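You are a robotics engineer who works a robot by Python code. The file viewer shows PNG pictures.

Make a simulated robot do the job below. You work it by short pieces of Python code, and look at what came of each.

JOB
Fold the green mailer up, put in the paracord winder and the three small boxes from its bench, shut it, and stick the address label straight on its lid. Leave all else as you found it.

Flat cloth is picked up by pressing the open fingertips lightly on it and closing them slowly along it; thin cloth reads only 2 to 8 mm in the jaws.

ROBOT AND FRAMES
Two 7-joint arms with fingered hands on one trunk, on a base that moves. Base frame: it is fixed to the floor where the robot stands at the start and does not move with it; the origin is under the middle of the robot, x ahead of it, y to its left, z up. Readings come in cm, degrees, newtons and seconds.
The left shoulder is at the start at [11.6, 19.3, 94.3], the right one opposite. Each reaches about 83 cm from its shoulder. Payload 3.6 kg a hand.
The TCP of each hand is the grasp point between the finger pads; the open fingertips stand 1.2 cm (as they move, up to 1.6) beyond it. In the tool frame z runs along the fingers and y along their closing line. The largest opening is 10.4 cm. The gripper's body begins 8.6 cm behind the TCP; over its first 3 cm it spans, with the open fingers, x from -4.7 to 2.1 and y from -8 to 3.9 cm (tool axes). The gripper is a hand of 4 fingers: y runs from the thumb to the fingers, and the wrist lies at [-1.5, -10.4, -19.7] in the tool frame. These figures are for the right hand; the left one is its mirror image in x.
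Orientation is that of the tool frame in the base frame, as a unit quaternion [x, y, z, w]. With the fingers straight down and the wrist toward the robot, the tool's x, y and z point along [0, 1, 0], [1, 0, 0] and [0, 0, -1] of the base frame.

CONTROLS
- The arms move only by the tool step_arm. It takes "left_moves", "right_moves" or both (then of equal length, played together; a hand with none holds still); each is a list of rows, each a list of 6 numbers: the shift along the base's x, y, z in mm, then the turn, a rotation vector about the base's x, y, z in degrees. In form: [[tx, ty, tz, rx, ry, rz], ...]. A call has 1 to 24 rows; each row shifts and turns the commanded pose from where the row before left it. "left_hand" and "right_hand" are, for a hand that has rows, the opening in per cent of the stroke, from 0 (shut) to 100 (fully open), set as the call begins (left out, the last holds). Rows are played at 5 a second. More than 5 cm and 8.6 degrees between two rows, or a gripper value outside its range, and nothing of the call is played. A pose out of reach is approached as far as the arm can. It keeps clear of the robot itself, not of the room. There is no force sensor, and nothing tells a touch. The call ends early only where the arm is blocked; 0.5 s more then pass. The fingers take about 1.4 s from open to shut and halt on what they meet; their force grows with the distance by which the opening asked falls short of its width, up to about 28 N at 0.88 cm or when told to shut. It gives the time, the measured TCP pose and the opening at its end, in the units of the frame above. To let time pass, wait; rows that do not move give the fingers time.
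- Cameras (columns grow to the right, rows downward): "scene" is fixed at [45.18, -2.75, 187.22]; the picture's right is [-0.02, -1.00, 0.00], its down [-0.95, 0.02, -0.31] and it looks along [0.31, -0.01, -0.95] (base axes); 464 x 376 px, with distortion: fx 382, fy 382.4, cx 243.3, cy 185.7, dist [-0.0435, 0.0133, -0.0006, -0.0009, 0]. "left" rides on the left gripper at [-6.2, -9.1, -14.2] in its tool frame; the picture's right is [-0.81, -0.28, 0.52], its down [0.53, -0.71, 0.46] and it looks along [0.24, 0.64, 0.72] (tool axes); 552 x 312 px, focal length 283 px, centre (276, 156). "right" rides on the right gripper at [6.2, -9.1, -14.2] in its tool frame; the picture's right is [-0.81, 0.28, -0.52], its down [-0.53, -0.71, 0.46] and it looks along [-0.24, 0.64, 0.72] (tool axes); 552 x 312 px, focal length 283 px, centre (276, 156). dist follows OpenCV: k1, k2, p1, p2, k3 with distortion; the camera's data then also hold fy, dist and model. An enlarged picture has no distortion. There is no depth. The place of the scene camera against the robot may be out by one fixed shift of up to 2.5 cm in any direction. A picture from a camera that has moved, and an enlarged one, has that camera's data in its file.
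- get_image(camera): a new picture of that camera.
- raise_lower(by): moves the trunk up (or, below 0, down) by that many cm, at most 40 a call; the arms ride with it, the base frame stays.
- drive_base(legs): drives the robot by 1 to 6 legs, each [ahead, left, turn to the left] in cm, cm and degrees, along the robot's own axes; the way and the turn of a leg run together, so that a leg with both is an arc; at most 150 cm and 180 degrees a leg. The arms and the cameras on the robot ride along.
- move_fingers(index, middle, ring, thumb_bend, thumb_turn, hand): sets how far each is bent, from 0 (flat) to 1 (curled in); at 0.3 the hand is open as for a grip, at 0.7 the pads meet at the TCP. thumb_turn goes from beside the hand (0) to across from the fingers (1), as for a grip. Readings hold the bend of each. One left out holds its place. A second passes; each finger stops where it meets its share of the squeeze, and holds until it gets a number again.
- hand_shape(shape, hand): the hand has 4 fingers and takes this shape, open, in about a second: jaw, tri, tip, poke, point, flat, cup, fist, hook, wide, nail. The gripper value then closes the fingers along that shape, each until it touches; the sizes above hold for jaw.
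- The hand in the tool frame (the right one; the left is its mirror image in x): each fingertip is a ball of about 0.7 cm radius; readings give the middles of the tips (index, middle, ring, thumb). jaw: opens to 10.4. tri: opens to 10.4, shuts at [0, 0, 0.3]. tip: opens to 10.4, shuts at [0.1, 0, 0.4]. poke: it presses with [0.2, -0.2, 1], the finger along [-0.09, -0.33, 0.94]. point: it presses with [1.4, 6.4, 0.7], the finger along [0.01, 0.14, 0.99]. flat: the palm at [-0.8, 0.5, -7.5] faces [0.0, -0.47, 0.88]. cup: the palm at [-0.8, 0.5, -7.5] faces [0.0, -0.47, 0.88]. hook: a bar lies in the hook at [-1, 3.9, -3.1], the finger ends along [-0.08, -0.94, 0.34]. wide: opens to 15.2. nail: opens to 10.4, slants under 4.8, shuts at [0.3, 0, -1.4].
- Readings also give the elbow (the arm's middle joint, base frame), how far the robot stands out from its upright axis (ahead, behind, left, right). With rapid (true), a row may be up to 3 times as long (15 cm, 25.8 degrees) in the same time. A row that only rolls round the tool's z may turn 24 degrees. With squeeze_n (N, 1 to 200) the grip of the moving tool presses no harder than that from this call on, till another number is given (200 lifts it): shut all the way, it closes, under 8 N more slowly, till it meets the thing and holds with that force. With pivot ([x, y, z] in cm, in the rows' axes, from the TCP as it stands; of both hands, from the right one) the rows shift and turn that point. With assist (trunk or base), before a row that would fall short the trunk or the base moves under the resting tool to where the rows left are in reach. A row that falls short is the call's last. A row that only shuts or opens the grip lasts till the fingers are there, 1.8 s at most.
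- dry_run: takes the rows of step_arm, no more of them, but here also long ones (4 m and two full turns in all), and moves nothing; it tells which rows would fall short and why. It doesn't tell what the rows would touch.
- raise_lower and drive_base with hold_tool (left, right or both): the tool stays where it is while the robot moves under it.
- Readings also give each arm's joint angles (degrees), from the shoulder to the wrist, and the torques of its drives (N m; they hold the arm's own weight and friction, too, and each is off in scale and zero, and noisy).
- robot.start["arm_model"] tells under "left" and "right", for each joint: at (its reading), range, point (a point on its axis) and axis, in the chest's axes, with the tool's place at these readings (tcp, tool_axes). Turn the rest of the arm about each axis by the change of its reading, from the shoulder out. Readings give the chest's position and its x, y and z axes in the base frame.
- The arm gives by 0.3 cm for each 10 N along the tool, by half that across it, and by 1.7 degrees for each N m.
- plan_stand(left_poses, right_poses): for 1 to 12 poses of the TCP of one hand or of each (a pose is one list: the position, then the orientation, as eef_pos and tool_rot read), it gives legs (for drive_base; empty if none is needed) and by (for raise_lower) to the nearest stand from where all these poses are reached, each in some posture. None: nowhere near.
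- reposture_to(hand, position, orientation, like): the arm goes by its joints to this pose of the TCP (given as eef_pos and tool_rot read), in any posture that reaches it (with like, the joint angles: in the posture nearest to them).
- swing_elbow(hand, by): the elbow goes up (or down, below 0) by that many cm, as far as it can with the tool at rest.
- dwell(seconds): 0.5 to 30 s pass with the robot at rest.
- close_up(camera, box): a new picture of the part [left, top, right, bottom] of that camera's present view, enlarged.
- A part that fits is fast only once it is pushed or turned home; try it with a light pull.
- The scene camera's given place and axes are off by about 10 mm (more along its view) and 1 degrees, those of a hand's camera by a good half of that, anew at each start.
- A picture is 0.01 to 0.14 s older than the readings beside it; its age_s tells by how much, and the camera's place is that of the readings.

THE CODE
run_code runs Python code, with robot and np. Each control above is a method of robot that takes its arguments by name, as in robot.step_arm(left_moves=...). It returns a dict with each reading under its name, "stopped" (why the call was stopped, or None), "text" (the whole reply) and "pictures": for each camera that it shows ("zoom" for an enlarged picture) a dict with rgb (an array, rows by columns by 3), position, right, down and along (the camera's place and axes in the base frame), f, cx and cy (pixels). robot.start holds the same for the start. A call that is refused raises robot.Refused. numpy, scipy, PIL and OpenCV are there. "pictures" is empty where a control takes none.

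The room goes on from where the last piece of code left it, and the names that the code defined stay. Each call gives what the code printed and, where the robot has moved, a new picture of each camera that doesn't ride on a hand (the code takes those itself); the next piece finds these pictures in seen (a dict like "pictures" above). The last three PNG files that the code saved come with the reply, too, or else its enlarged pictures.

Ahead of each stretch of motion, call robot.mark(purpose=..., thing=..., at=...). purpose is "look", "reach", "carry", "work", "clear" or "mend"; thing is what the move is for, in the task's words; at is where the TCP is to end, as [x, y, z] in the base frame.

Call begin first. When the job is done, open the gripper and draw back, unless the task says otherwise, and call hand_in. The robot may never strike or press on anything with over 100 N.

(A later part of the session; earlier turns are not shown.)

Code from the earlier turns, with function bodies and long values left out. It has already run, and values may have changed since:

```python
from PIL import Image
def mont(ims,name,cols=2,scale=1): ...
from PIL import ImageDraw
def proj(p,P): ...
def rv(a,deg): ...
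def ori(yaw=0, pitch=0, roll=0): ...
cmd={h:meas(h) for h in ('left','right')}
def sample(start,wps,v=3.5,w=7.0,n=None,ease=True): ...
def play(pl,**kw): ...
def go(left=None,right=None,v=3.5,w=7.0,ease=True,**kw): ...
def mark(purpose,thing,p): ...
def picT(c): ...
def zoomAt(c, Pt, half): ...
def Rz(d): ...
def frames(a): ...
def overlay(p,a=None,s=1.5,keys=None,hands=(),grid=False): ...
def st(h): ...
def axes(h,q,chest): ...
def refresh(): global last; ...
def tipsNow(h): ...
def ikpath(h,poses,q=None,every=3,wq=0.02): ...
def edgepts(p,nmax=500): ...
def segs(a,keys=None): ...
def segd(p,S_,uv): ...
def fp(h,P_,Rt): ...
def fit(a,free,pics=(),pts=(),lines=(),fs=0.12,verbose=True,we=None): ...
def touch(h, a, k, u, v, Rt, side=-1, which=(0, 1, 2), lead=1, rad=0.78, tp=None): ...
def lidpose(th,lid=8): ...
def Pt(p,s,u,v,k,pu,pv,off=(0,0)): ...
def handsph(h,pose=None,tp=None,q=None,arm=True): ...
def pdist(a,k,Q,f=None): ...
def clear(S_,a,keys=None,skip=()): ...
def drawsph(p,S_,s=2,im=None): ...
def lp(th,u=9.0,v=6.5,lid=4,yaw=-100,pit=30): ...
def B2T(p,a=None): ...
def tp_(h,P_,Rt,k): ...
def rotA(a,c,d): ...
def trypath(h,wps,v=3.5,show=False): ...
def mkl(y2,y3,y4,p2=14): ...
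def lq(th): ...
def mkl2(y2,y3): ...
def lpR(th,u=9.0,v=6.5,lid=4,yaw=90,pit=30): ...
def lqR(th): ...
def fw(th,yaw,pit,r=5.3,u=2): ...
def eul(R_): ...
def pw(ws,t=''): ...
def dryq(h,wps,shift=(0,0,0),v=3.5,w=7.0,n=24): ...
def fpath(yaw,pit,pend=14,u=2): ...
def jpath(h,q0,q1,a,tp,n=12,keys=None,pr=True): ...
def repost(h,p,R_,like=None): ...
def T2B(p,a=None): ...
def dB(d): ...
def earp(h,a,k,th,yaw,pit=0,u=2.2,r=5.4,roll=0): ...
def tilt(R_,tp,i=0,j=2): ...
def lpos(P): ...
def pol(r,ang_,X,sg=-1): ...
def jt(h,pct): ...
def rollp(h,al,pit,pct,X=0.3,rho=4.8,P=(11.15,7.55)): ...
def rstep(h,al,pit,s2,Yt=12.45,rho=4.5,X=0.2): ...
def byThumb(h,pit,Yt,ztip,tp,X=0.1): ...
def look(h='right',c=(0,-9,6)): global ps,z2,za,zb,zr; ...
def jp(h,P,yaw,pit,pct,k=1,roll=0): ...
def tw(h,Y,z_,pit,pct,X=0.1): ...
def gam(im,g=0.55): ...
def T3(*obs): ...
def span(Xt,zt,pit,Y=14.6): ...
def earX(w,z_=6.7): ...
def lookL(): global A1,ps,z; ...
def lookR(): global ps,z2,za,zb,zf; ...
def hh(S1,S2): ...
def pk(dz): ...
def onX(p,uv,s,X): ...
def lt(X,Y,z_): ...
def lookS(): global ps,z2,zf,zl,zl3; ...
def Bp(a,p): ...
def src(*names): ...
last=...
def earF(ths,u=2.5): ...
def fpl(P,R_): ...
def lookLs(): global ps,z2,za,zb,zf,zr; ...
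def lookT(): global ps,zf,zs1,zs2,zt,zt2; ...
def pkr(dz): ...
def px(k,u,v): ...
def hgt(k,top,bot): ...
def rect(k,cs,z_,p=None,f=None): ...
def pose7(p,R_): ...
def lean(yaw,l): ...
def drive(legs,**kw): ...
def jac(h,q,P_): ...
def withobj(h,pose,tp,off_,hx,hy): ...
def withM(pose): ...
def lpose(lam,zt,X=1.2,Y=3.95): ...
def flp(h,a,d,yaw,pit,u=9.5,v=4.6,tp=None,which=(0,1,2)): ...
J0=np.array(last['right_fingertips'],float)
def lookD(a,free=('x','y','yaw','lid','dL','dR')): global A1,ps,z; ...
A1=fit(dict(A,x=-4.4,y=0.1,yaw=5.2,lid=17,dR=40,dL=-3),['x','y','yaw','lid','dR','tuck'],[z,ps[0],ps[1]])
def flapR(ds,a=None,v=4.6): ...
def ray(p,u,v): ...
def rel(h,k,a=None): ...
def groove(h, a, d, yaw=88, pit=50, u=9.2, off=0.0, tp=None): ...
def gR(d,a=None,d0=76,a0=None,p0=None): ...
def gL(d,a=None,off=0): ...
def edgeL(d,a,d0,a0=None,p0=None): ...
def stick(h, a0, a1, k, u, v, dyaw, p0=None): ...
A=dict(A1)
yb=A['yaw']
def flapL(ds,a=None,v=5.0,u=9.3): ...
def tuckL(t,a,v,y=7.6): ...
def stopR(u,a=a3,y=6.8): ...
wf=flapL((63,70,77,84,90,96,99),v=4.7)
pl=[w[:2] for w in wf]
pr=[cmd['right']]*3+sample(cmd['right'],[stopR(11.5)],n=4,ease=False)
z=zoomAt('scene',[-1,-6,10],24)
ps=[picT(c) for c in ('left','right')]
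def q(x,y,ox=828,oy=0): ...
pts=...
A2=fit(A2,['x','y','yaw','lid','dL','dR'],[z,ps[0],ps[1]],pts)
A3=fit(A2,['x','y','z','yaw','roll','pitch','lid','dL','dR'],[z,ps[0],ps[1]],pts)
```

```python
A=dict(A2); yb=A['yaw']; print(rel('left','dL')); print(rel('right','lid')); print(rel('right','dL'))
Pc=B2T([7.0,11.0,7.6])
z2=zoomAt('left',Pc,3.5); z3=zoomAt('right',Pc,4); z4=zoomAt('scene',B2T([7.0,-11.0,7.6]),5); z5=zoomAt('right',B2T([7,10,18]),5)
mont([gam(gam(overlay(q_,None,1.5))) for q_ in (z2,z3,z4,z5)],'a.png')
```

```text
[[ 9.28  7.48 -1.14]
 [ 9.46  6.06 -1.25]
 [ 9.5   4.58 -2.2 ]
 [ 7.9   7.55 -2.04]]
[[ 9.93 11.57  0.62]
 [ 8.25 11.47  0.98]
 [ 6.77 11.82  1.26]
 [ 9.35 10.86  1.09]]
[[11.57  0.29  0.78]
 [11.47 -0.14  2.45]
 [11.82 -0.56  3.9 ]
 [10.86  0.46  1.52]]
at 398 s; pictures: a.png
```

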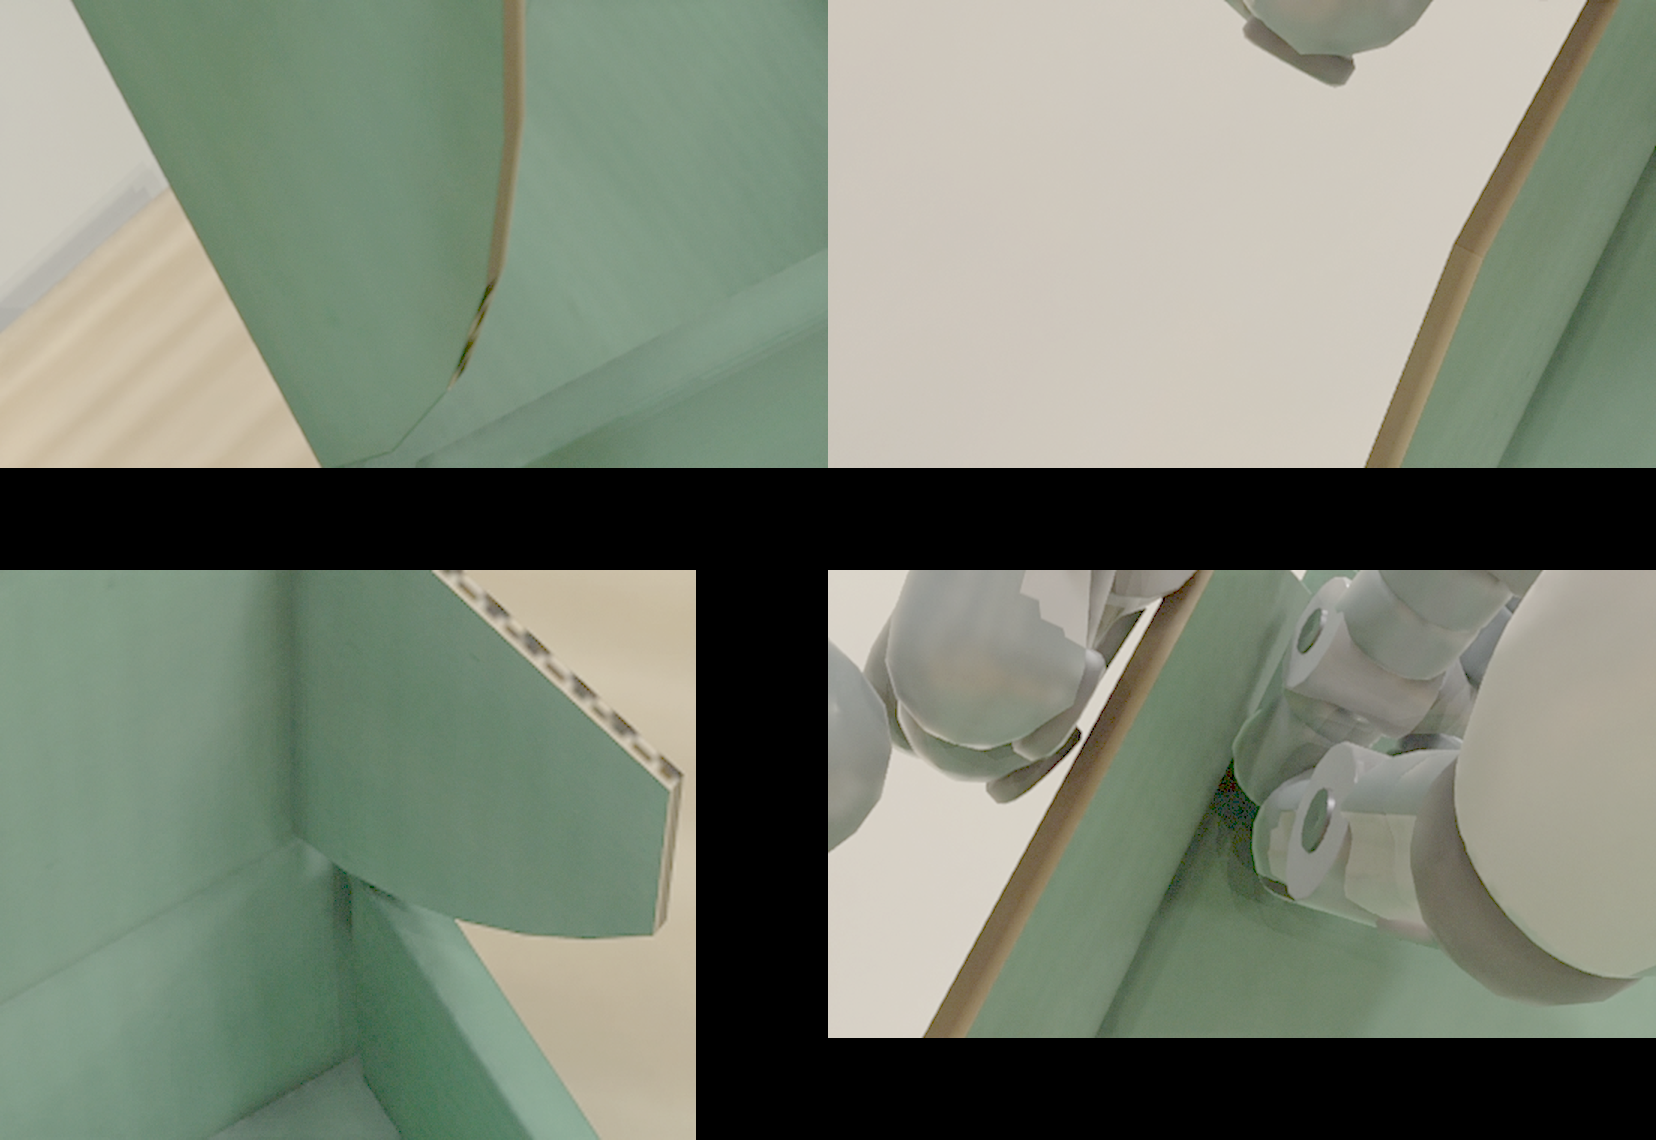

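```python
JLn=np.array(last['left_fingertips']); JRn=np.array(last['right_fingertips'])
ti=cmd['right'][0]+cmd['right'][1]@JRn[0]
def rpos(dy,dx=0,dyy=0):
    R_=rv([0,0,1],dy)@cmd['right'][1]; return ti+dB([dx,dyy,0])-R_@JRn[0],R_
pl=[];pr=[]
for d,dv,hy,ry in ((66,-0.15,1,4),(71,-0.35,3,9),(76,-0.5,5,14),(81,-0.6,7,18),(86,-0.7,9,22),(91,-0.7,11,24),(95,-0.7,12,25),(97,-0.7,12,25)):
    p,R_=stick('left',A,dict(A,dL=d),'dL',9.4,6.0,hy); V=frames(dict(A,dL=d))['dL'][2]; N=frames(dict(A,dL=d))['dL'][3]
    # keep the middle tip at its distance from the face
    o=frames(dict(A,dL=d))['dL'][0]; p=p+dv*V; p=p+N*(-1.22-(p+R_@JLn[1]-o)@N)
    pl.append((p,R_)); pr.append(rpos(ry,-0.6*ry/25,-0.25*(d-63)/34))
    b=dict(A,dL=d); Sl=handsph('left',pl[-1],arm=False); Sr=handsph('right',pr[-1],arm=False)
    print(d,T2B(p).round(1),clear(Sr,b)[:3],hh(Sl,Sr))
print(dryq('left',pl),dryq('right',pr))
```

```text
66 [ 1.5 15.2 15.6] [(0.1, 'dL', 'f0'), (0.1, 'lid', 'f0'), (1.6, 'tuck', 'f1')] (np.float64(2.8), 'f1', 'thumb')
71 [ 1.4 14.6 15.6] [(0.1, 'dL', 'f0'), (0.2, 'lid', 'f0'), (1.6, 'tuck', 'f1')] (np.float64(2.7), 'f1', 'thumb')
76 [ 1.3 14.1 15.6] [(0.1, 'dL', 'f0'), (0.2, 'lid', 'f2'), (1.6, 'tuck', 'f1')] (np.float64(2.6), 'f1', 'thumb')
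81 [ 1.2 13.6 15.6] [(0.1, 'dL', 'f0'), (0.1, 'lid', 'f2'), (1.5, 'tuck', 'f2')] (np.float64(2.4), 'f1', 'thumb')
86 [ 1.2 13.1 15.6] [(-0.0, 'lid', 'f2'), (0.1, 'dL', 'f0'), (1.3, 'tuck', 'f2')] (np.float64(2.2), 'f1', 'thumb')
91 [ 1.1 12.6 15.6] [(-0.1, 'lid', 'f2'), (-0.0, 'dL', 'f0'), (1.3, 'tuck', 'f2')] (np.float64(1.9), 'f1', 'thumb')
95 [ 1.1 12.2 15.6] [(-0.1, 'dL', 'f0'), (-0.1, 'lid', 'f2'), (1.2, 'tuck', 'f2')] (np.float64(1.6), 'f1', 'thumb')
97 [ 1.1 12.  15.6] [(-0.1, 'dL', 'f0'), (-0.1, 'lid', 'f2'), (1.2, 'tuck', 'f2')] (np.float64(1.4), 'f1', 'thumb')
every row is in reach every row is in reach
at 398 s; pictures: scene
```

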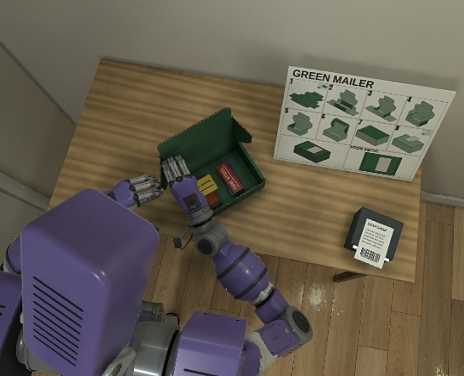

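```python
def lookD(a,free=('x','y','yaw','lid','dL','dR'),cams=(0,1,2)):
    global ps,z,A1
    ps=[picT(c) for c in ('left','right')]
    z=zoomAt('scene',[a['x']+2,a['y']+1,10],24)
    A1=fit(a,list(free),[[z,ps[0],ps[1]][i] for i in cams])
    mont([overlay(z,A1,1.5,hands=['left','right']),gam(overlay(z,None,1.5)),overlay(ps[0],A1,1.5),overlay(ps[1],A1,1.5)],'a.png')
mark('work','left dust flap of the mailer',pl[-1][0])
r=play({'left':pl,'right':pr})
lookD(dict(A,dL=93),('x','y','yaw','lid','dL'))
print(rel('left','dL',A1)); print(rel('right','lid',A1))
```

```text
left t 399.7 at [-8.37  1.46 15.36] err [ 0.17  0.06 -0.21] rot err [ 0.1 -0.   0.2] w 0.09 q [18.8, 18.0, -16.2, 139.8, 33.9, -35.8, -14.1]
right t 399.7 at [-3.    2.38 18.29] err [ 0.17  0.02 -0.05] rot err [ 0.1  0.1 -0.1] w 0.01 q [72.2, 46.8, -75.0, 106.1, 48.0, 35.7, 7.2]
{'x': -0.29, 'y': -7.99, 'yaw': 47.67, 'lid': 8.72, 'dL': 93.57} median res 0.055 n 544
[[ 9.08  6.21 -1.57]
 [ 9.26  4.72 -1.22]
 [ 9.36  3.13 -1.45]
 [ 7.73  5.91 -2.45]]
[[ 9.65 11.42  1.19]
 [ 7.95 11.29  0.95]
 [ 6.44 11.39  0.77]
 [ 8.89 10.82  1.42]]
at 400 s; pictures: scene, a.png
```

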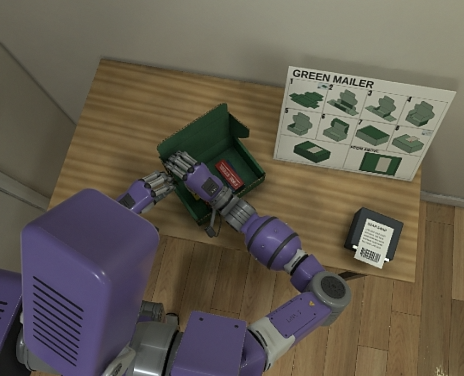

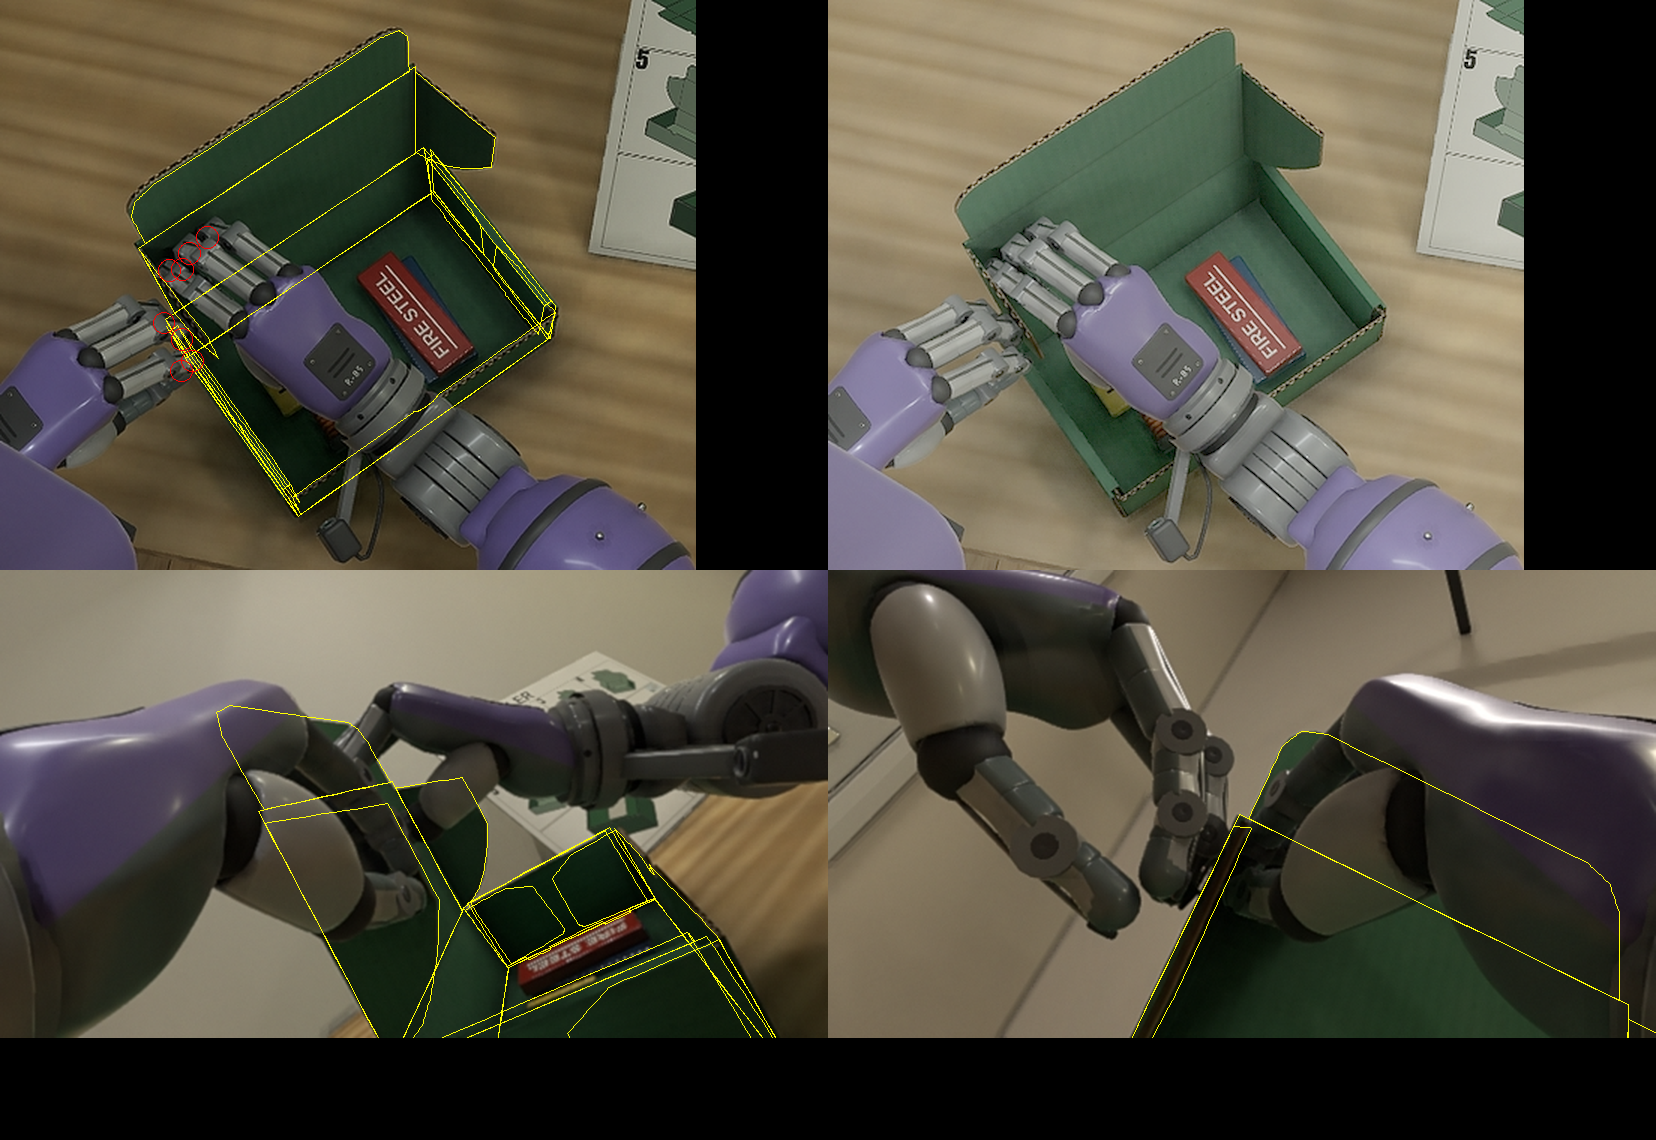

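```python
A=dict(A1); yb=A['yaw']; JLn=np.array(last['left_fingertips'])
def tuckL(t,a,v,y=7.4):
    R_=rv(dB([0,1,0]),-np.interp(t,[0,45,100],[0,0,10]))@ori(a['yaw']-np.interp(t,[0,100],[114,112]),np.interp(t,[0,100],[42,30]))
    b=dict(a,tuck=t); p,_=touch('left',b,'tuck',y,v,R_,side=-1,which=(0,1,2,3),lead=0,rad=1.08,tp=JLn); return p,R_
a3=dict(A,dL=56)
p0=cmd['left'][0]; t0=tuckL(-9,a3,5.9)
wl=[(p0+dB([0.1,1.8,0.3]),cmd['left'][1],1.8),(B2T([1.3,16.3,18.0]),ori(yb-96,49)),(B2T([5,16.3,23.5]),ori(yb-105,45)),(B2T([10.0,13.0,26.8]),t0[1]),(B2T([10.3,9.0,27.2]),t0[1],2.5),(t0[0],t0[1],2)]
wt=[tuckL(t,a3,v) for t,v in ((0,5.9),(25,5.5),(50,5.1),(70,5.0),(90,5.0))]
print(dryq('left',wl+wt)); Q=trypath('left',wl+wt)
Sr=handsph('right')
for ps1 in sample(cmd['left'],wl):
    Sl=handsph('left',ps1,arm=False); print(T2B(ps1[0]).round(1),clear(Sl,a3)[:2],hh(Sl,Sr))
def rdown(dz): return (cmd['right'][0]+frames(A)['lid'][2]*dz,cmd['right'][1])
for w,t,dz in zip(wt,(0,25,50,70,90),(0,0,-0.3,-1.2,-2.2)):
    b=dict(a3,tuck=t); Sl=handsph('left',w,arm=False); Sr=handsph('right',rdown(dz))
    print(t,T2B(w[0]).round(1),clear(Sl,b)[:2],clear(Sr,b)[:4],hh(Sl,Sr))
```

```text
every row is in reach
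left n 13 maxerr 0.2 at 2 maxstep [10.  9.  4. 10. 13.  7.  8.] min [ 18.  19. -31. 112.  35. -67. -26.] max [ 71.  43.  -7. 144.  95. -36.  -7.] end [ 71.  32. -31. 125.  65. -67.  -7.]
[ 1.4 13.3 15.7] [(-0.7, 'dL', 'f2'), (3.2, 'lid', 'f2')] (np.float64(2.4), 'f1', 'f0')
[ 1.4 14.8 16.5] [(-0.7, 'dL', 'f1'), (4.2, 'lid', 'f2')] (np.float64(3.6), 'f2', 'f0')
[ 1.3 16.3 18. ] [(0.4, 'dL', 'f1'), (5.1, 'lid', 'f2')] (np.float64(4.4), 'f2', 'f0')
[ 3.1 16.3 20.7] [(2.3, 'dL', 'f1'), (4.0, 'lid', 'f2')] (np.float64(4.4), 'f1', 'f0')
[ 5.  16.3 23.5] [(4.1, 'tuck', 'f2'), (4.3, 'lid', 'f2')] (np.float64(5.5), 'f1', 'f0')
[ 7.4 14.7 25.1] [(2.8, 'tuck', 'f1'), (4.3, 'lid', 'f1')] (np.float64(6.0), 'f0', 'f0')
[ 9.9 13.1 26.7] [(2.8, 'tuck', 'f0'), (5.2, 'lid', 'thumb')] (np.float64(7.2), 'f0', 'f1')
[10.2 10.8 27. ] [(2.0, 'tuck', 'f0'), (4.8, 'lid', 'thumb')] (np.float64(6.5), 'f0', 'f1')
[10.   8.6 27.2] [(1.7, 'tuck', 'f0'), (4.8, 'lid', 'thumb')] (np.float64(5.9), 'f0', 'f1')
[ 9.4  7.9 27.1] [(1.1, 'tuck', 'f0'), (4.5, 'lid', 'thumb')] (np.float64(5.2), 'thumb', 'f1')
0 [ 8.5  7.9 27.3] [(0.4, 'tuck', 'f0'), (4.3, 'lid', 'thumb')] [(0.2, 'lid', 'f2'), (0.6, 'dL', 'f0'), (1.6, 'tuck', 'f1'), (3.9, 'F', 'wrist')] (np.float64(4.7), 'thumb', 'f1')
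25 [ 6.1  7.9 26.7] [(0.4, 'tuck', 'f0'), (3.6, 'lid', 'thumb')] [(0.2, 'lid', 'f2'), (0.6, 'dL', 'f0'), (1.6, 'tuck', 'f1'), (3.9, 'F', 'wrist')] (np.float64(2.7), 'thumb', 'f1')
50 [ 4.5  7.9 25.5] [(0.3, 'tuck', 'thumb'), (3.2, 'lid', 'thumb')] [(0.2, 'lid', 'f2'), (0.6, 'dL', 'f0'), (0.7, 'tuck', 'f1'), (3.6, 'F', 'wrist')] (np.float64(1.3), 'thumb', 'f1')
70 [ 3.5  7.9 24.5] [(0.3, 'tuck', 'thumb'), (3.3, 'lid', 'thumb')] [(0.2, 'lid', 'f2'), (0.4, 'tuck', 'f1'), (0.6, 'dL', 'f0'), (2.9, 'F', 'wrist')] (np.float64(1.1), 'thumb', 'f1')
90 [ 2.7  8.  23.2] [(0.3, 'tuck', 'thumb'), (2.7, 'lid', 'f2')] [(-0.2, 'tuck', 'f1'), (0.2, 'lid', 'f2'), (0.6, 'dL', 'f0'), (1.9, 'F', 'wrist')] (np.float64(0.9), 'thumb', 'f1')
at 400 s; pictures: scene
```

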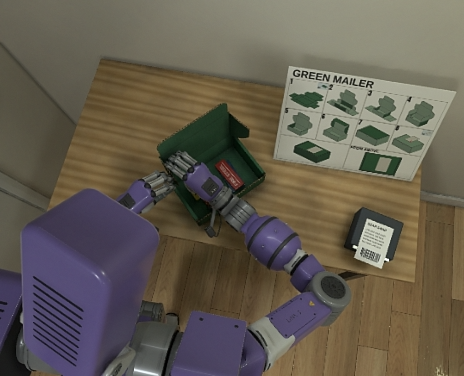

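```python
mark('reach','tuck flap of the mailer lid',t0[0])
r=go(left=wl)
lookD(a3,('x','y','yaw','lid','dL','tuck'))
print(rel('left','tuck',A1)); print(rel('right','lid',A1))
def drawS(p,S_,s=1.5,base=None):
    im=Image.fromarray(base if base is not None else overlay(p,None,s)); d=ImageDraw.Draw(im)
    for c,r_,n in S_:
        zz=(c-p['position'])@p['along']
        if zz>3:
            uv=proj(p,c)[0]*s; rr=r_/zz*p['f']*s; d.ellipse([uv[0]-rr,uv[1]-rr,uv[0]+rr,uv[1]+rr],outline=(0,255,255))
    return np.array(im)
mont([drawS(ps[0],handsph('right',arm=False),2.5)],'b.png',cols=1)
```

```text
left t 402.4 at [ 0.17  4.26 26.98] err [-0.02  0.01 -0.1 ] rot err [ 0.4  0.2 -0.1] w 0.08 q [69.2, 37.2, -22.2, 112.0, 90.9, -55.5, -25.0]
{'x': -0.39, 'y': -8.01, 'yaw': 47.42, 'lid': 8.7, 'dL': 43.49, 'tuck': -3.62} median res 0.092 n 581
[[ 7.4   5.67 -1.66]
 [ 6.34  5.73 -2.81]
 [ 5.97  6.11 -4.37]
 [ 8.24  4.51 -2.46]]
[[ 9.74 11.49  1.12]
 [ 8.03 11.35  0.87]
 [ 6.47 11.59  0.58]
 [ 8.97 10.89  1.34]]
at 402 s; pictures: scene, a.png, b.png
```

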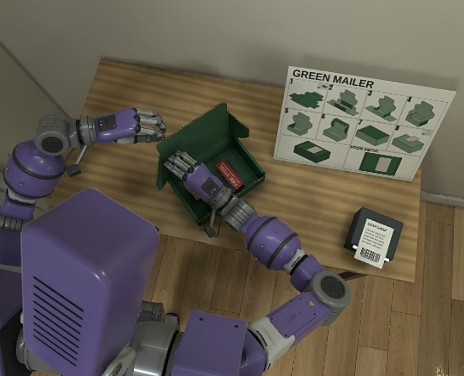

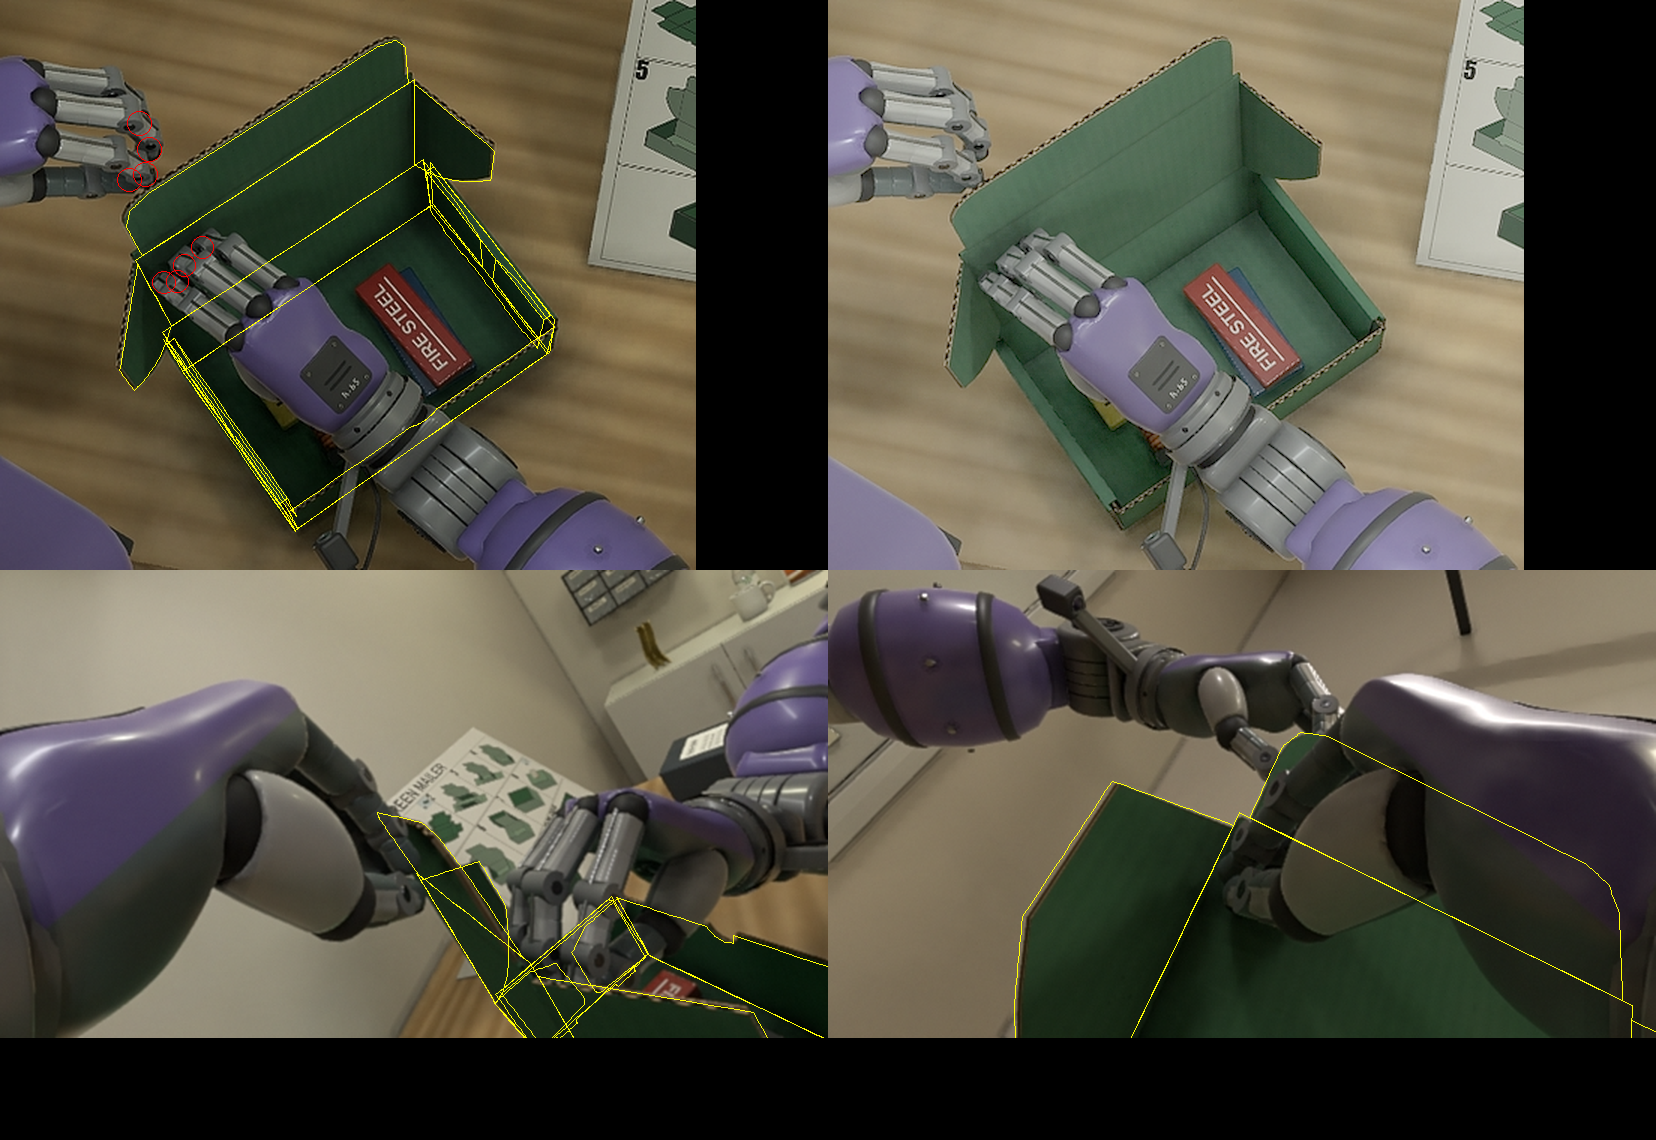

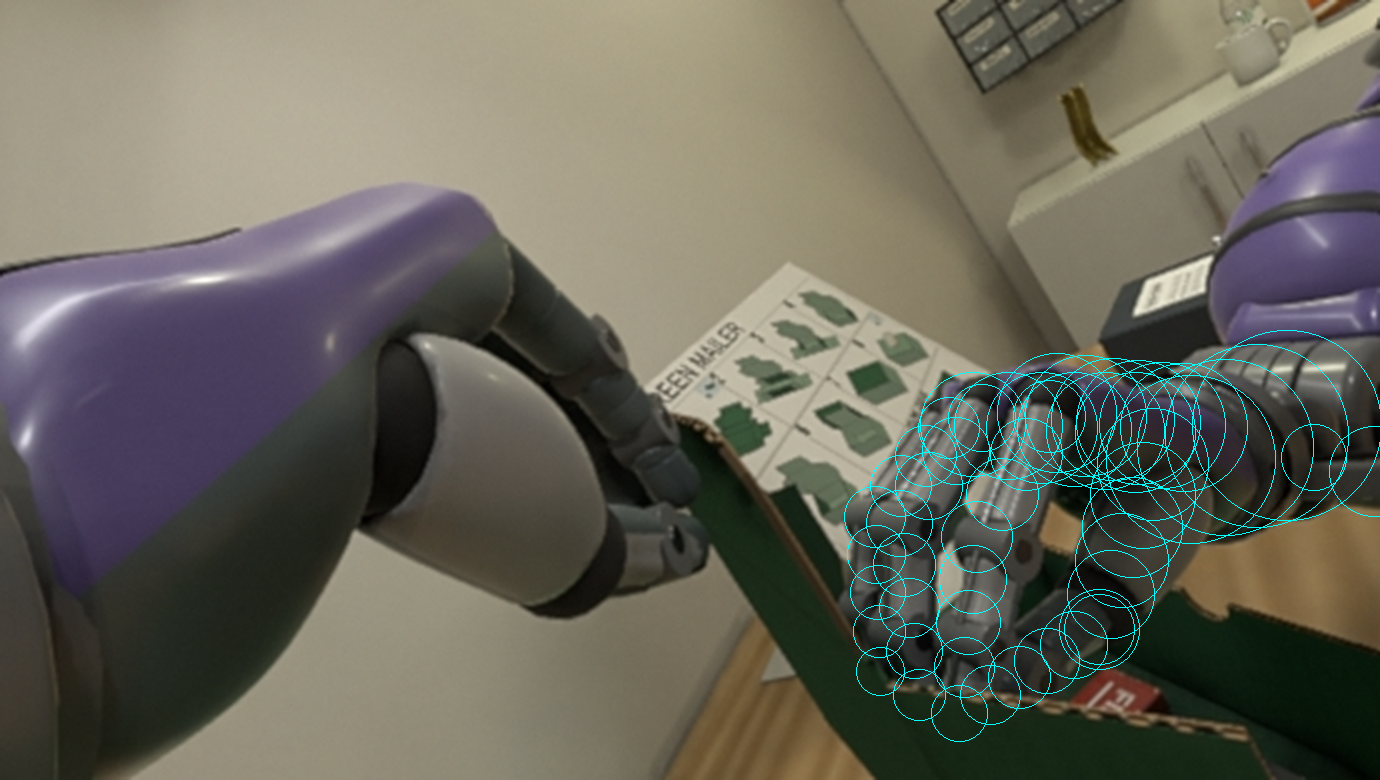

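```python
A=dict(A1); yb=A['yaw']; JLn=np.array(last['left_fingertips'])
wt=[tuckL(t,A,v)+(0.9,) for t,v in ((-2,5.9),(10,5.65),(22,5.35),(34,5.05),(46,4.8))]
mark('work','tuck flap of the mailer lid',wt[-1][0])
r=go(left=wt)
lookD(dict(A,tuck=42),('x','y','yaw','lid','dL','tuck'))
print(rel('left','tuck',A1)); print(rel('right','lid',A1))
```

```text
left t 404.1 at [-2.71  1.2  25.69] err [0.14 0.18 0.19] rot err [-0.2 -0.3  0.2] w 0.08 q [70.3, 37.0, -27.5, 119.7, 80.0, -56.5, -12.5]
{'x': 0.32, 'y': -6.9, 'yaw': 44.96, 'lid': 16.13, 'dL': 49.36, 'tuck': 17.05} median res 0.075 n 537
[[ 7.32  5.12 -0.12]
 [ 6.34  4.58 -1.2 ]
 [ 6.03  4.2  -2.78]
 [ 8.3   3.81 -0.31]]
[[ 9.77 12.03  1.5 ]
 [ 8.08 11.85  1.2 ]
 [ 6.48 11.68  1.15]
 [ 8.99 11.45  1.76]]
at 404 s; pictures: scene, a.png
```

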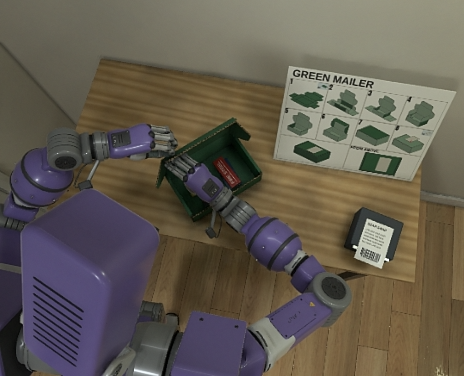

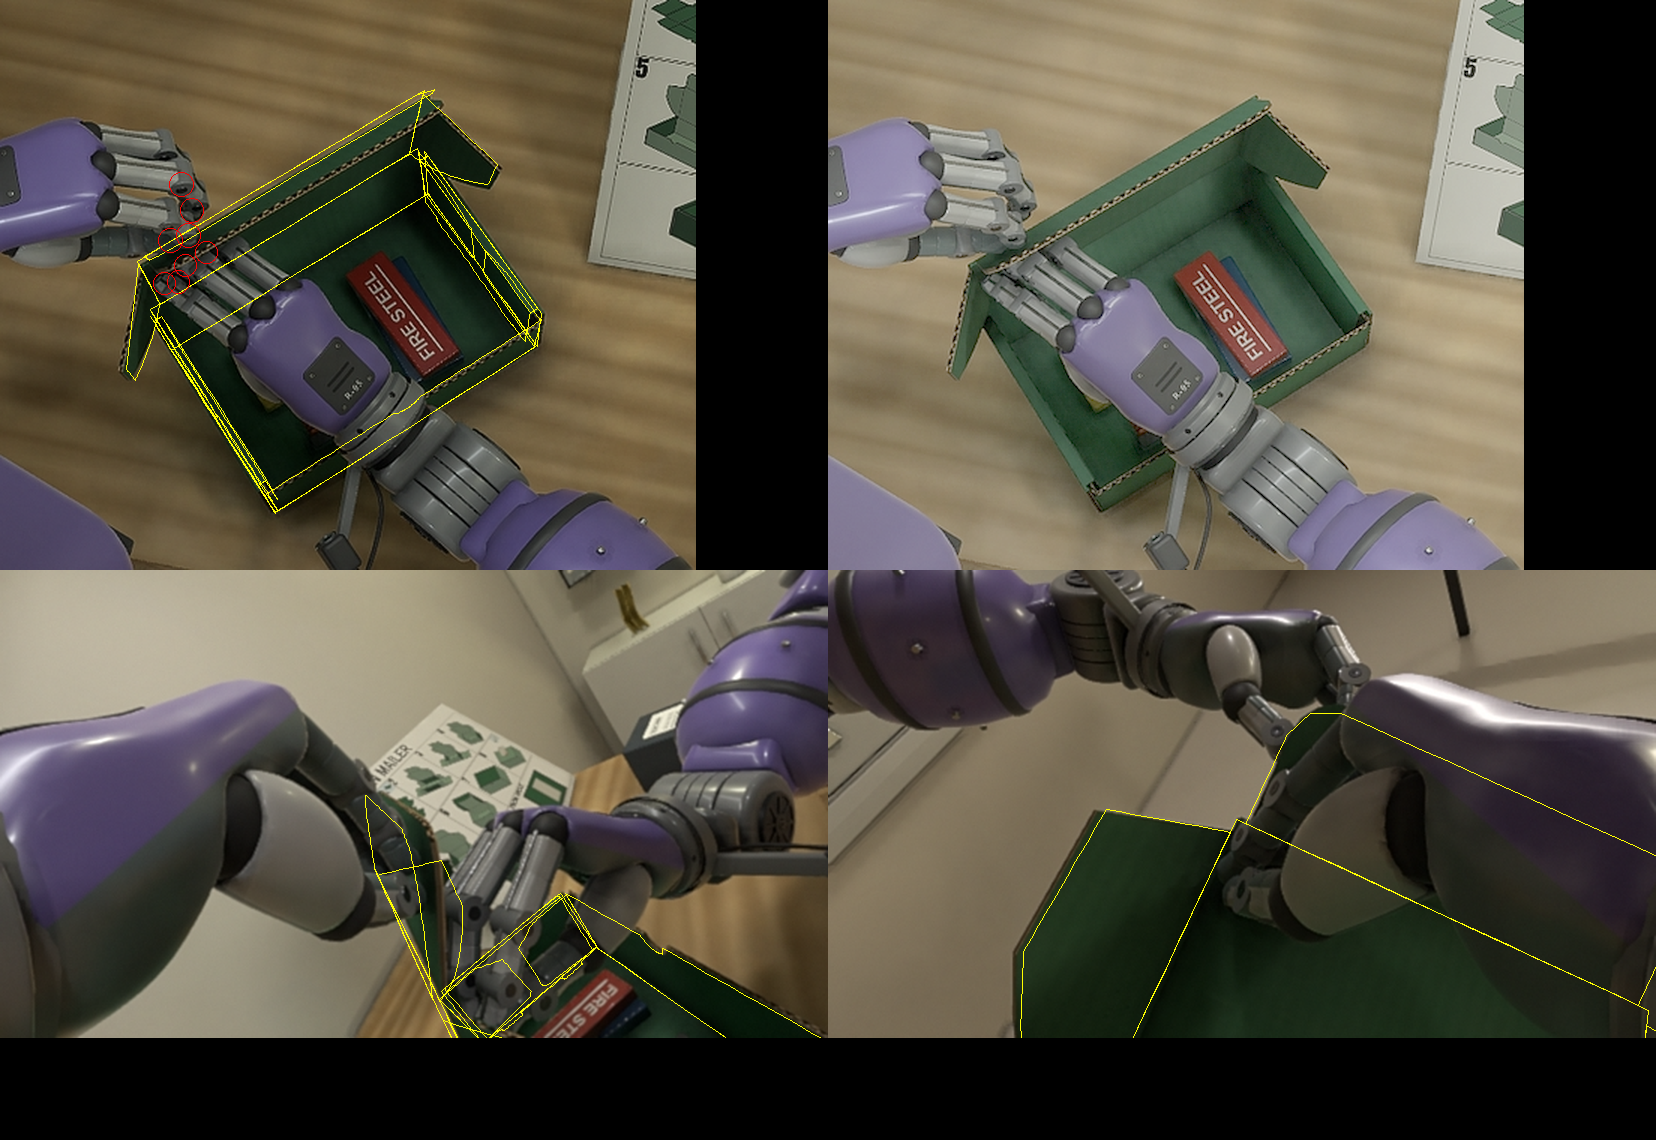

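```python
def q(x,y,ox=828,oy=0): return np.array([(x-ox)/1.5,(y-oy)/1.5])
pts=[(z,q(1268,102),'lid',-10.5,14.5),(z,q(975,262),'lid',10.5,14.5),(z,q(1328,168),'dR',11.55,6.35),(z,q(1318,188),'dR',6.4,6.35),(z,q(948,370),'dL',11.55,6.35),(z,q(957,379),'dL',6.4,6.35)]
ln=[(z,q(1150,178),'tuck',(-8,6.65),(8,6.65)),(z,q(1240,128),'tuck',(-8,6.65),(8,6.65)),(z,q(1050,236),'tuck',(-8,6.65),(8,6.65))]
A1=fit(dict(A1,lid=18,tuck=25),['x','y','yaw','lid','dL','dR','tuck'],[z,ps[0],ps[1]],pts,ln,we=0.15)
mont([overlay(z,A1,1.5,hands=['left','right']),gam(overlay(z,None,1.5)),overlay(ps[0],A1,1.5),overlay(ps[1],A1,1.5)],'a.png')
print(rel('left','tuck',A1)); print(rel('right','lid',A1)); st('left'); st('right')
```

```text
{'x': 0.35, 'y': -6.96, 'yaw': 44.68, 'lid': 17.78, 'dL': 44.13, 'dR': 70.89, 'tuck': 19.38} median res 0.009 n 552
[[ 7.4   4.96 -0.86]
 [ 6.42  4.34 -1.91]
 [ 6.13  3.85 -3.46]
 [ 8.38  3.65 -0.95]]
[[ 9.85 12.07  1.17]
 [ 8.16 11.88  0.87]
 [ 6.57 11.7   0.82]
 [ 9.08 11.5   1.44]]
left bend [0.71, 0.66, 0.67, 0.69, 1.0] tips [[-0.4, 0.78, 0.19], [1.08, 1.2, 0.47], [2.66, 1.23, -0.01], [-0.01, -0.81, 0.33]] tq [7.66, 2.89, 3.52, 4.1, 0.68, -0.22, 0.05] 
 tipsT [[-2.77, 0.36, 26.0], [-1.22, 0.52, 26.04], [0.11, 1.41, 26.45], [-2.91, 1.61, 24.94]]
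right bend [0.71, 0.72, 0.72, 0.71, 1.0] tips [[0.57, 0.33, 0.39], [-1.14, 0.17, 0.21], [-2.68, -0.07, -0.17], [-0.12, -0.35, 0.15]] tq [9.37, 2.32, 8.54, 3.99, 0.27, 0.89, 0.08] 
 tipsT [[-3.55, 3.03, 18.72], [-2.13, 2.07, 18.6], [-0.94, 1.0, 18.44], [-3.11, 2.38, 18.11]]
at 404 s; pictures: a.png
```

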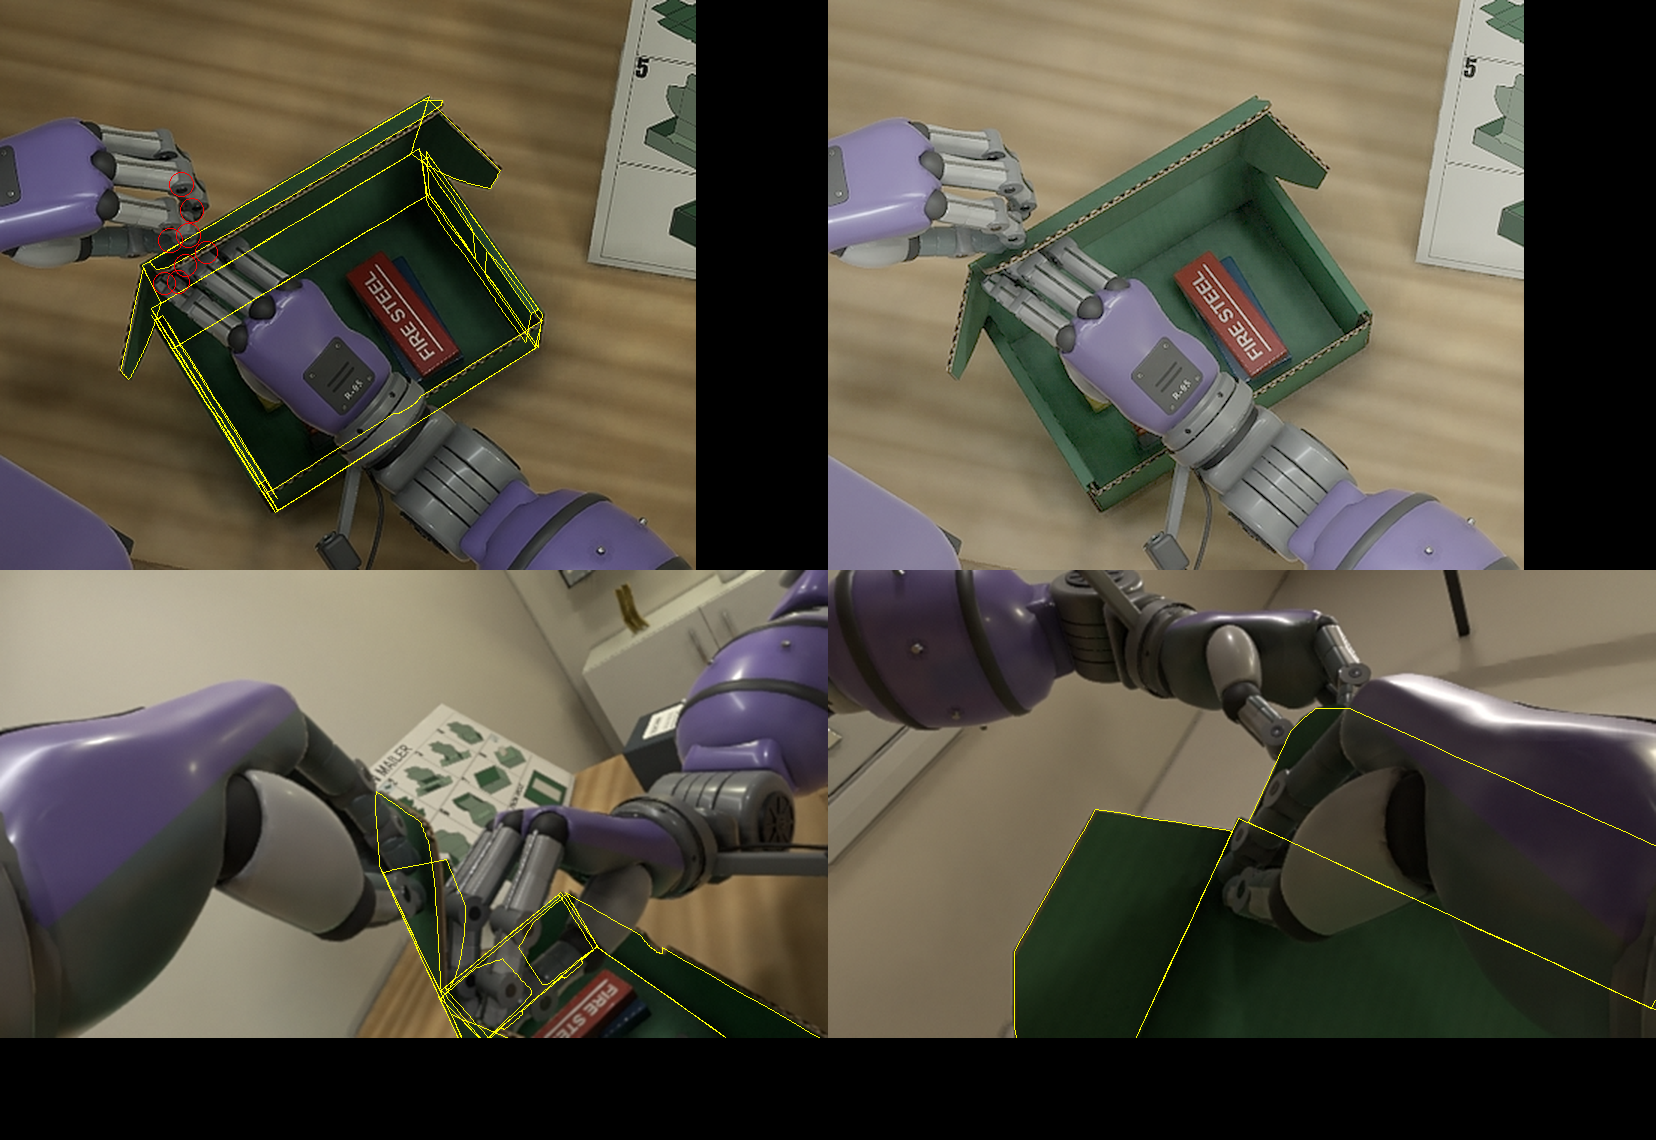

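```python
A=dict(A1); yb=A['yaw']
a4=dict(A,lid=1.5)
def stopR(u,a,pit=78,y=7.6):
    R_=ori(a['yaw']+16,pit); return touch('right',a,'lid',y,u,R_,side=1,lead=0,tp=J0,rad=0.7)
seq=((-3,6.0,12.1,78),(8,5.85,11.9,78),(18,5.65,11.65,78),(28,5.45,11.4,78),(40,5.3,11.0,78),(55,5.2,10.3,77),(70,5.1,9.5,76),(85,5.0,8.7,75),(98,4.9,8.0,74))
for t,v,u,pt in seq:
    b=dict(a4,tuck=t); wl_=tuckL(t,a4,v,y=6.8); wr_=stopR(u,a4,pt); Sl=handsph('left',wl_,arm=False); Sr=handsph('right',wr_,tp=J0)
    print(t,T2B(wl_[0]).round(1),T2B(wr_[0]).round(1),clear(Sl,b)[:2],clear(Sr,b)[:4],hh(Sl,Sr))
print(T2B(cmd['left'][0]),T2B(cmd['right'][0]))
print(dryq('left',[tuckL(t,a4,v,y=6.8) for t,v,u,pt in seq]),dryq('right',[stopR(u,a4,pt) for t,v,u,pt in seq]))
```

```text
-3 [11.3  7.3 27.1] [ 7.2  6.9 19. ] [(0.3, 'tuck', 'f0'), (4.6, 'lid', 'thumb')] [(-0.0, 'lid', 'f2'), (1.3, 'tuck', 'f2'), (2.4, 'dL', 'f0'), (3.7, 'F', 'wrist')] (np.float64(5.5), 'f0', 'f1')
8 [10.2  7.3 27.2] [ 7.2  6.9 18.8] [(0.4, 'tuck', 'f0'), (4.2, 'lid', 'thumb')] [(-0.0, 'lid', 'f2'), (1.5, 'tuck', 'f2'), (2.4, 'dL', 'f0'), (3.5, 'F', 'wrist')] (np.float64(4.9), 'f0', 'f1')
18 [ 9.2  7.3 27.1] [ 7.2  6.9 18.6] [(0.4, 'tuck', 'f0'), (3.9, 'lid', 'thumb')] [(-0.0, 'lid', 'f2'), (1.7, 'tuck', 'f2'), (2.4, 'dL', 'f0'), (3.3, 'F', 'wrist')] (np.float64(4.3), 'thumb', 'f1')
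28 [ 8.3  7.3 26.8] [ 7.2  6.9 18.3] [(0.4, 'tuck', 'f0'), (3.6, 'lid', 'thumb')] [(-0.0, 'lid', 'f2'), (1.8, 'tuck', 'f2'), (2.4, 'dL', 'f0'), (3.1, 'F', 'wrist')] (np.float64(3.7), 'thumb', 'f1')
40 [ 7.3  7.3 26.3] [ 7.2  6.9 17.9] [(0.4, 'tuck', 'thumb'), (3.3, 'lid', 'thumb')] [(-0.0, 'lid', 'f2'), (1.8, 'tuck', 'f1'), (2.4, 'dL', 'f0'), (2.8, 'F', 'wrist')] (np.float64(3.2), 'thumb', 'f1')
55 [ 6.4  7.3 25.7] [ 7.1  6.9 17.2] [(0.3, 'tuck', 'thumb'), (3.3, 'lid', 'thumb')] [(-0.0, 'lid', 'f2'), (1.6, 'tuck', 'f1'), (2.4, 'dL', 'f0'), (2.5, 'F', 'wrist')] (np.float64(2.9), 'thumb', 'f1')
70 [ 5.6  7.3 24.9] [ 7.1  6.9 16.4] [(0.3, 'tuck', 'thumb'), (3.3, 'lid', 'thumb')] [(-0.0, 'lid', 'f2'), (1.5, 'tuck', 'f1'), (2.2, 'F', 'cam'), (2.4, 'dL', 'f0')] (np.float64(2.8), 'thumb', 'f1')
85 [ 4.9  7.4 24. ] [ 7.   6.9 15.7] [(0.3, 'tuck', 'thumb'), (3.1, 'lid', 'f2')] [(-0.0, 'lid', 'f2'), (1.4, 'tuck', 'f1'), (1.8, 'F', 'cam'), (2.4, 'dL', 'f0')] (np.float64(2.6), 'thumb', 'f1')
98 [ 4.6  7.4 23.1] [ 7.   6.9 15. ] [(0.3, 'tuck', 'thumb'), (2.7, 'lid', 'f2')] [(-0.0, 'lid', 'f2'), (0.5, 'tuck', 'f1'), (1.6, 'F', 'cam'), (2.4, 'dL', 'f0')] (np.float64(2.5), 'thumb', 'f1')
[ 3.34  7.93 25.5 ] [ 4.06  9.1  18.34]
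every row is in reach every row is in reach
at 404 s; pictures: scene
```

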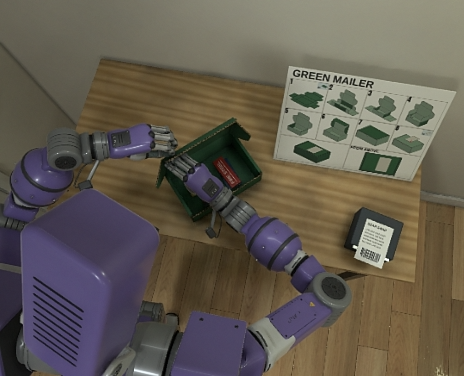

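```python
L0=tuckL(-4,a4,6.0,y=6.8); R0_=stopR(12.1,a4)
pl=sample(cmd['left'],[(cmd['left'][0]+dB([3.2,-0.2,1.2]),cmd['left'][1]),L0],n=5)
pr=[cmd['right']]*2+sample(cmd['right'],[R0_],n=3,ease=False)
mark('mend','tuck flap of the mailer lid',L0[0])
r=play({'left':pl,'right':pr})
ts=np.array([s_[0] for s_ in seq],float)
def sq(t): return [np.interp(t,ts,[s_[i] for s_ in seq]) for i in (1,2,3)]
pl=[];pr=[]
for t in (2,9,16,23,30,38,46,53,57):
    v,u,pt=sq(t); pl.append(tuckL(t,a4,v,y=6.8)); pr.append(stopR(u,a4,pt))
mark('work','tuck flap of the mailer lid',pl[-1][0])
r=play({'left':pl,'right':pr})
lookD(dict(a4,tuck=52,lid=3),('x','y','yaw','lid','tuck'))
print(rel('left','tuck',A1)); print(rel('right','lid',A1))
```

```text
left t 405.7 at [ 3.75  6.36 27.08] err [ 0.39  0.1  -0.04] rot err [-0.2 -0.   0.3] w 0.1 q [73.3, 34.7, -21.2, 99.8, 98.8, -60.8, -36.4]
right t 405.7 at [ 0.76  3.08 19.02] err [ 0.13  0.05 -0.  ] rot err [ 0.2  0.1 -0. ] w 0.01 q [74.6, 42.6, -73.5, 100.4, 48.4, 34.2, 8.7]
left t 407.9 at [-0.34  2.71 25.78] err [0.02 0.06 0.18] rot err [-0.3  0.   0. ] w 0.14 q [74.3, 36.4, -27.8, 111.9, 86.3, -59.9, -21.4]
right t 407.9 at [ 0.58  2.89 17.33] err [ 0.03 -0.05  0.2 ] rot err [ 0.3 -0.1 -0.3] w 0.01 q [73.2, 42.5, -74.2, 98.9, 47.2, 35.4, 8.5]
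{'x': 0.39, 'y': -7.98, 'yaw': 48.82, 'lid': -2.11, 'tuck': 43.02} median res 0.107 n 497
[[ 7.15  5.42 -0.08]
 [ 5.98  4.77 -1.1 ]
 [ 5.5   4.26 -2.59]
 [ 8.01  4.   -0.35]]
[[ 7.66 10.34  0.72]
 [ 5.95 10.24  0.57]
 [ 4.38 10.41  0.44]
 [ 6.91  9.71  0.88]]
at 408 s; pictures: scene, a.png
```

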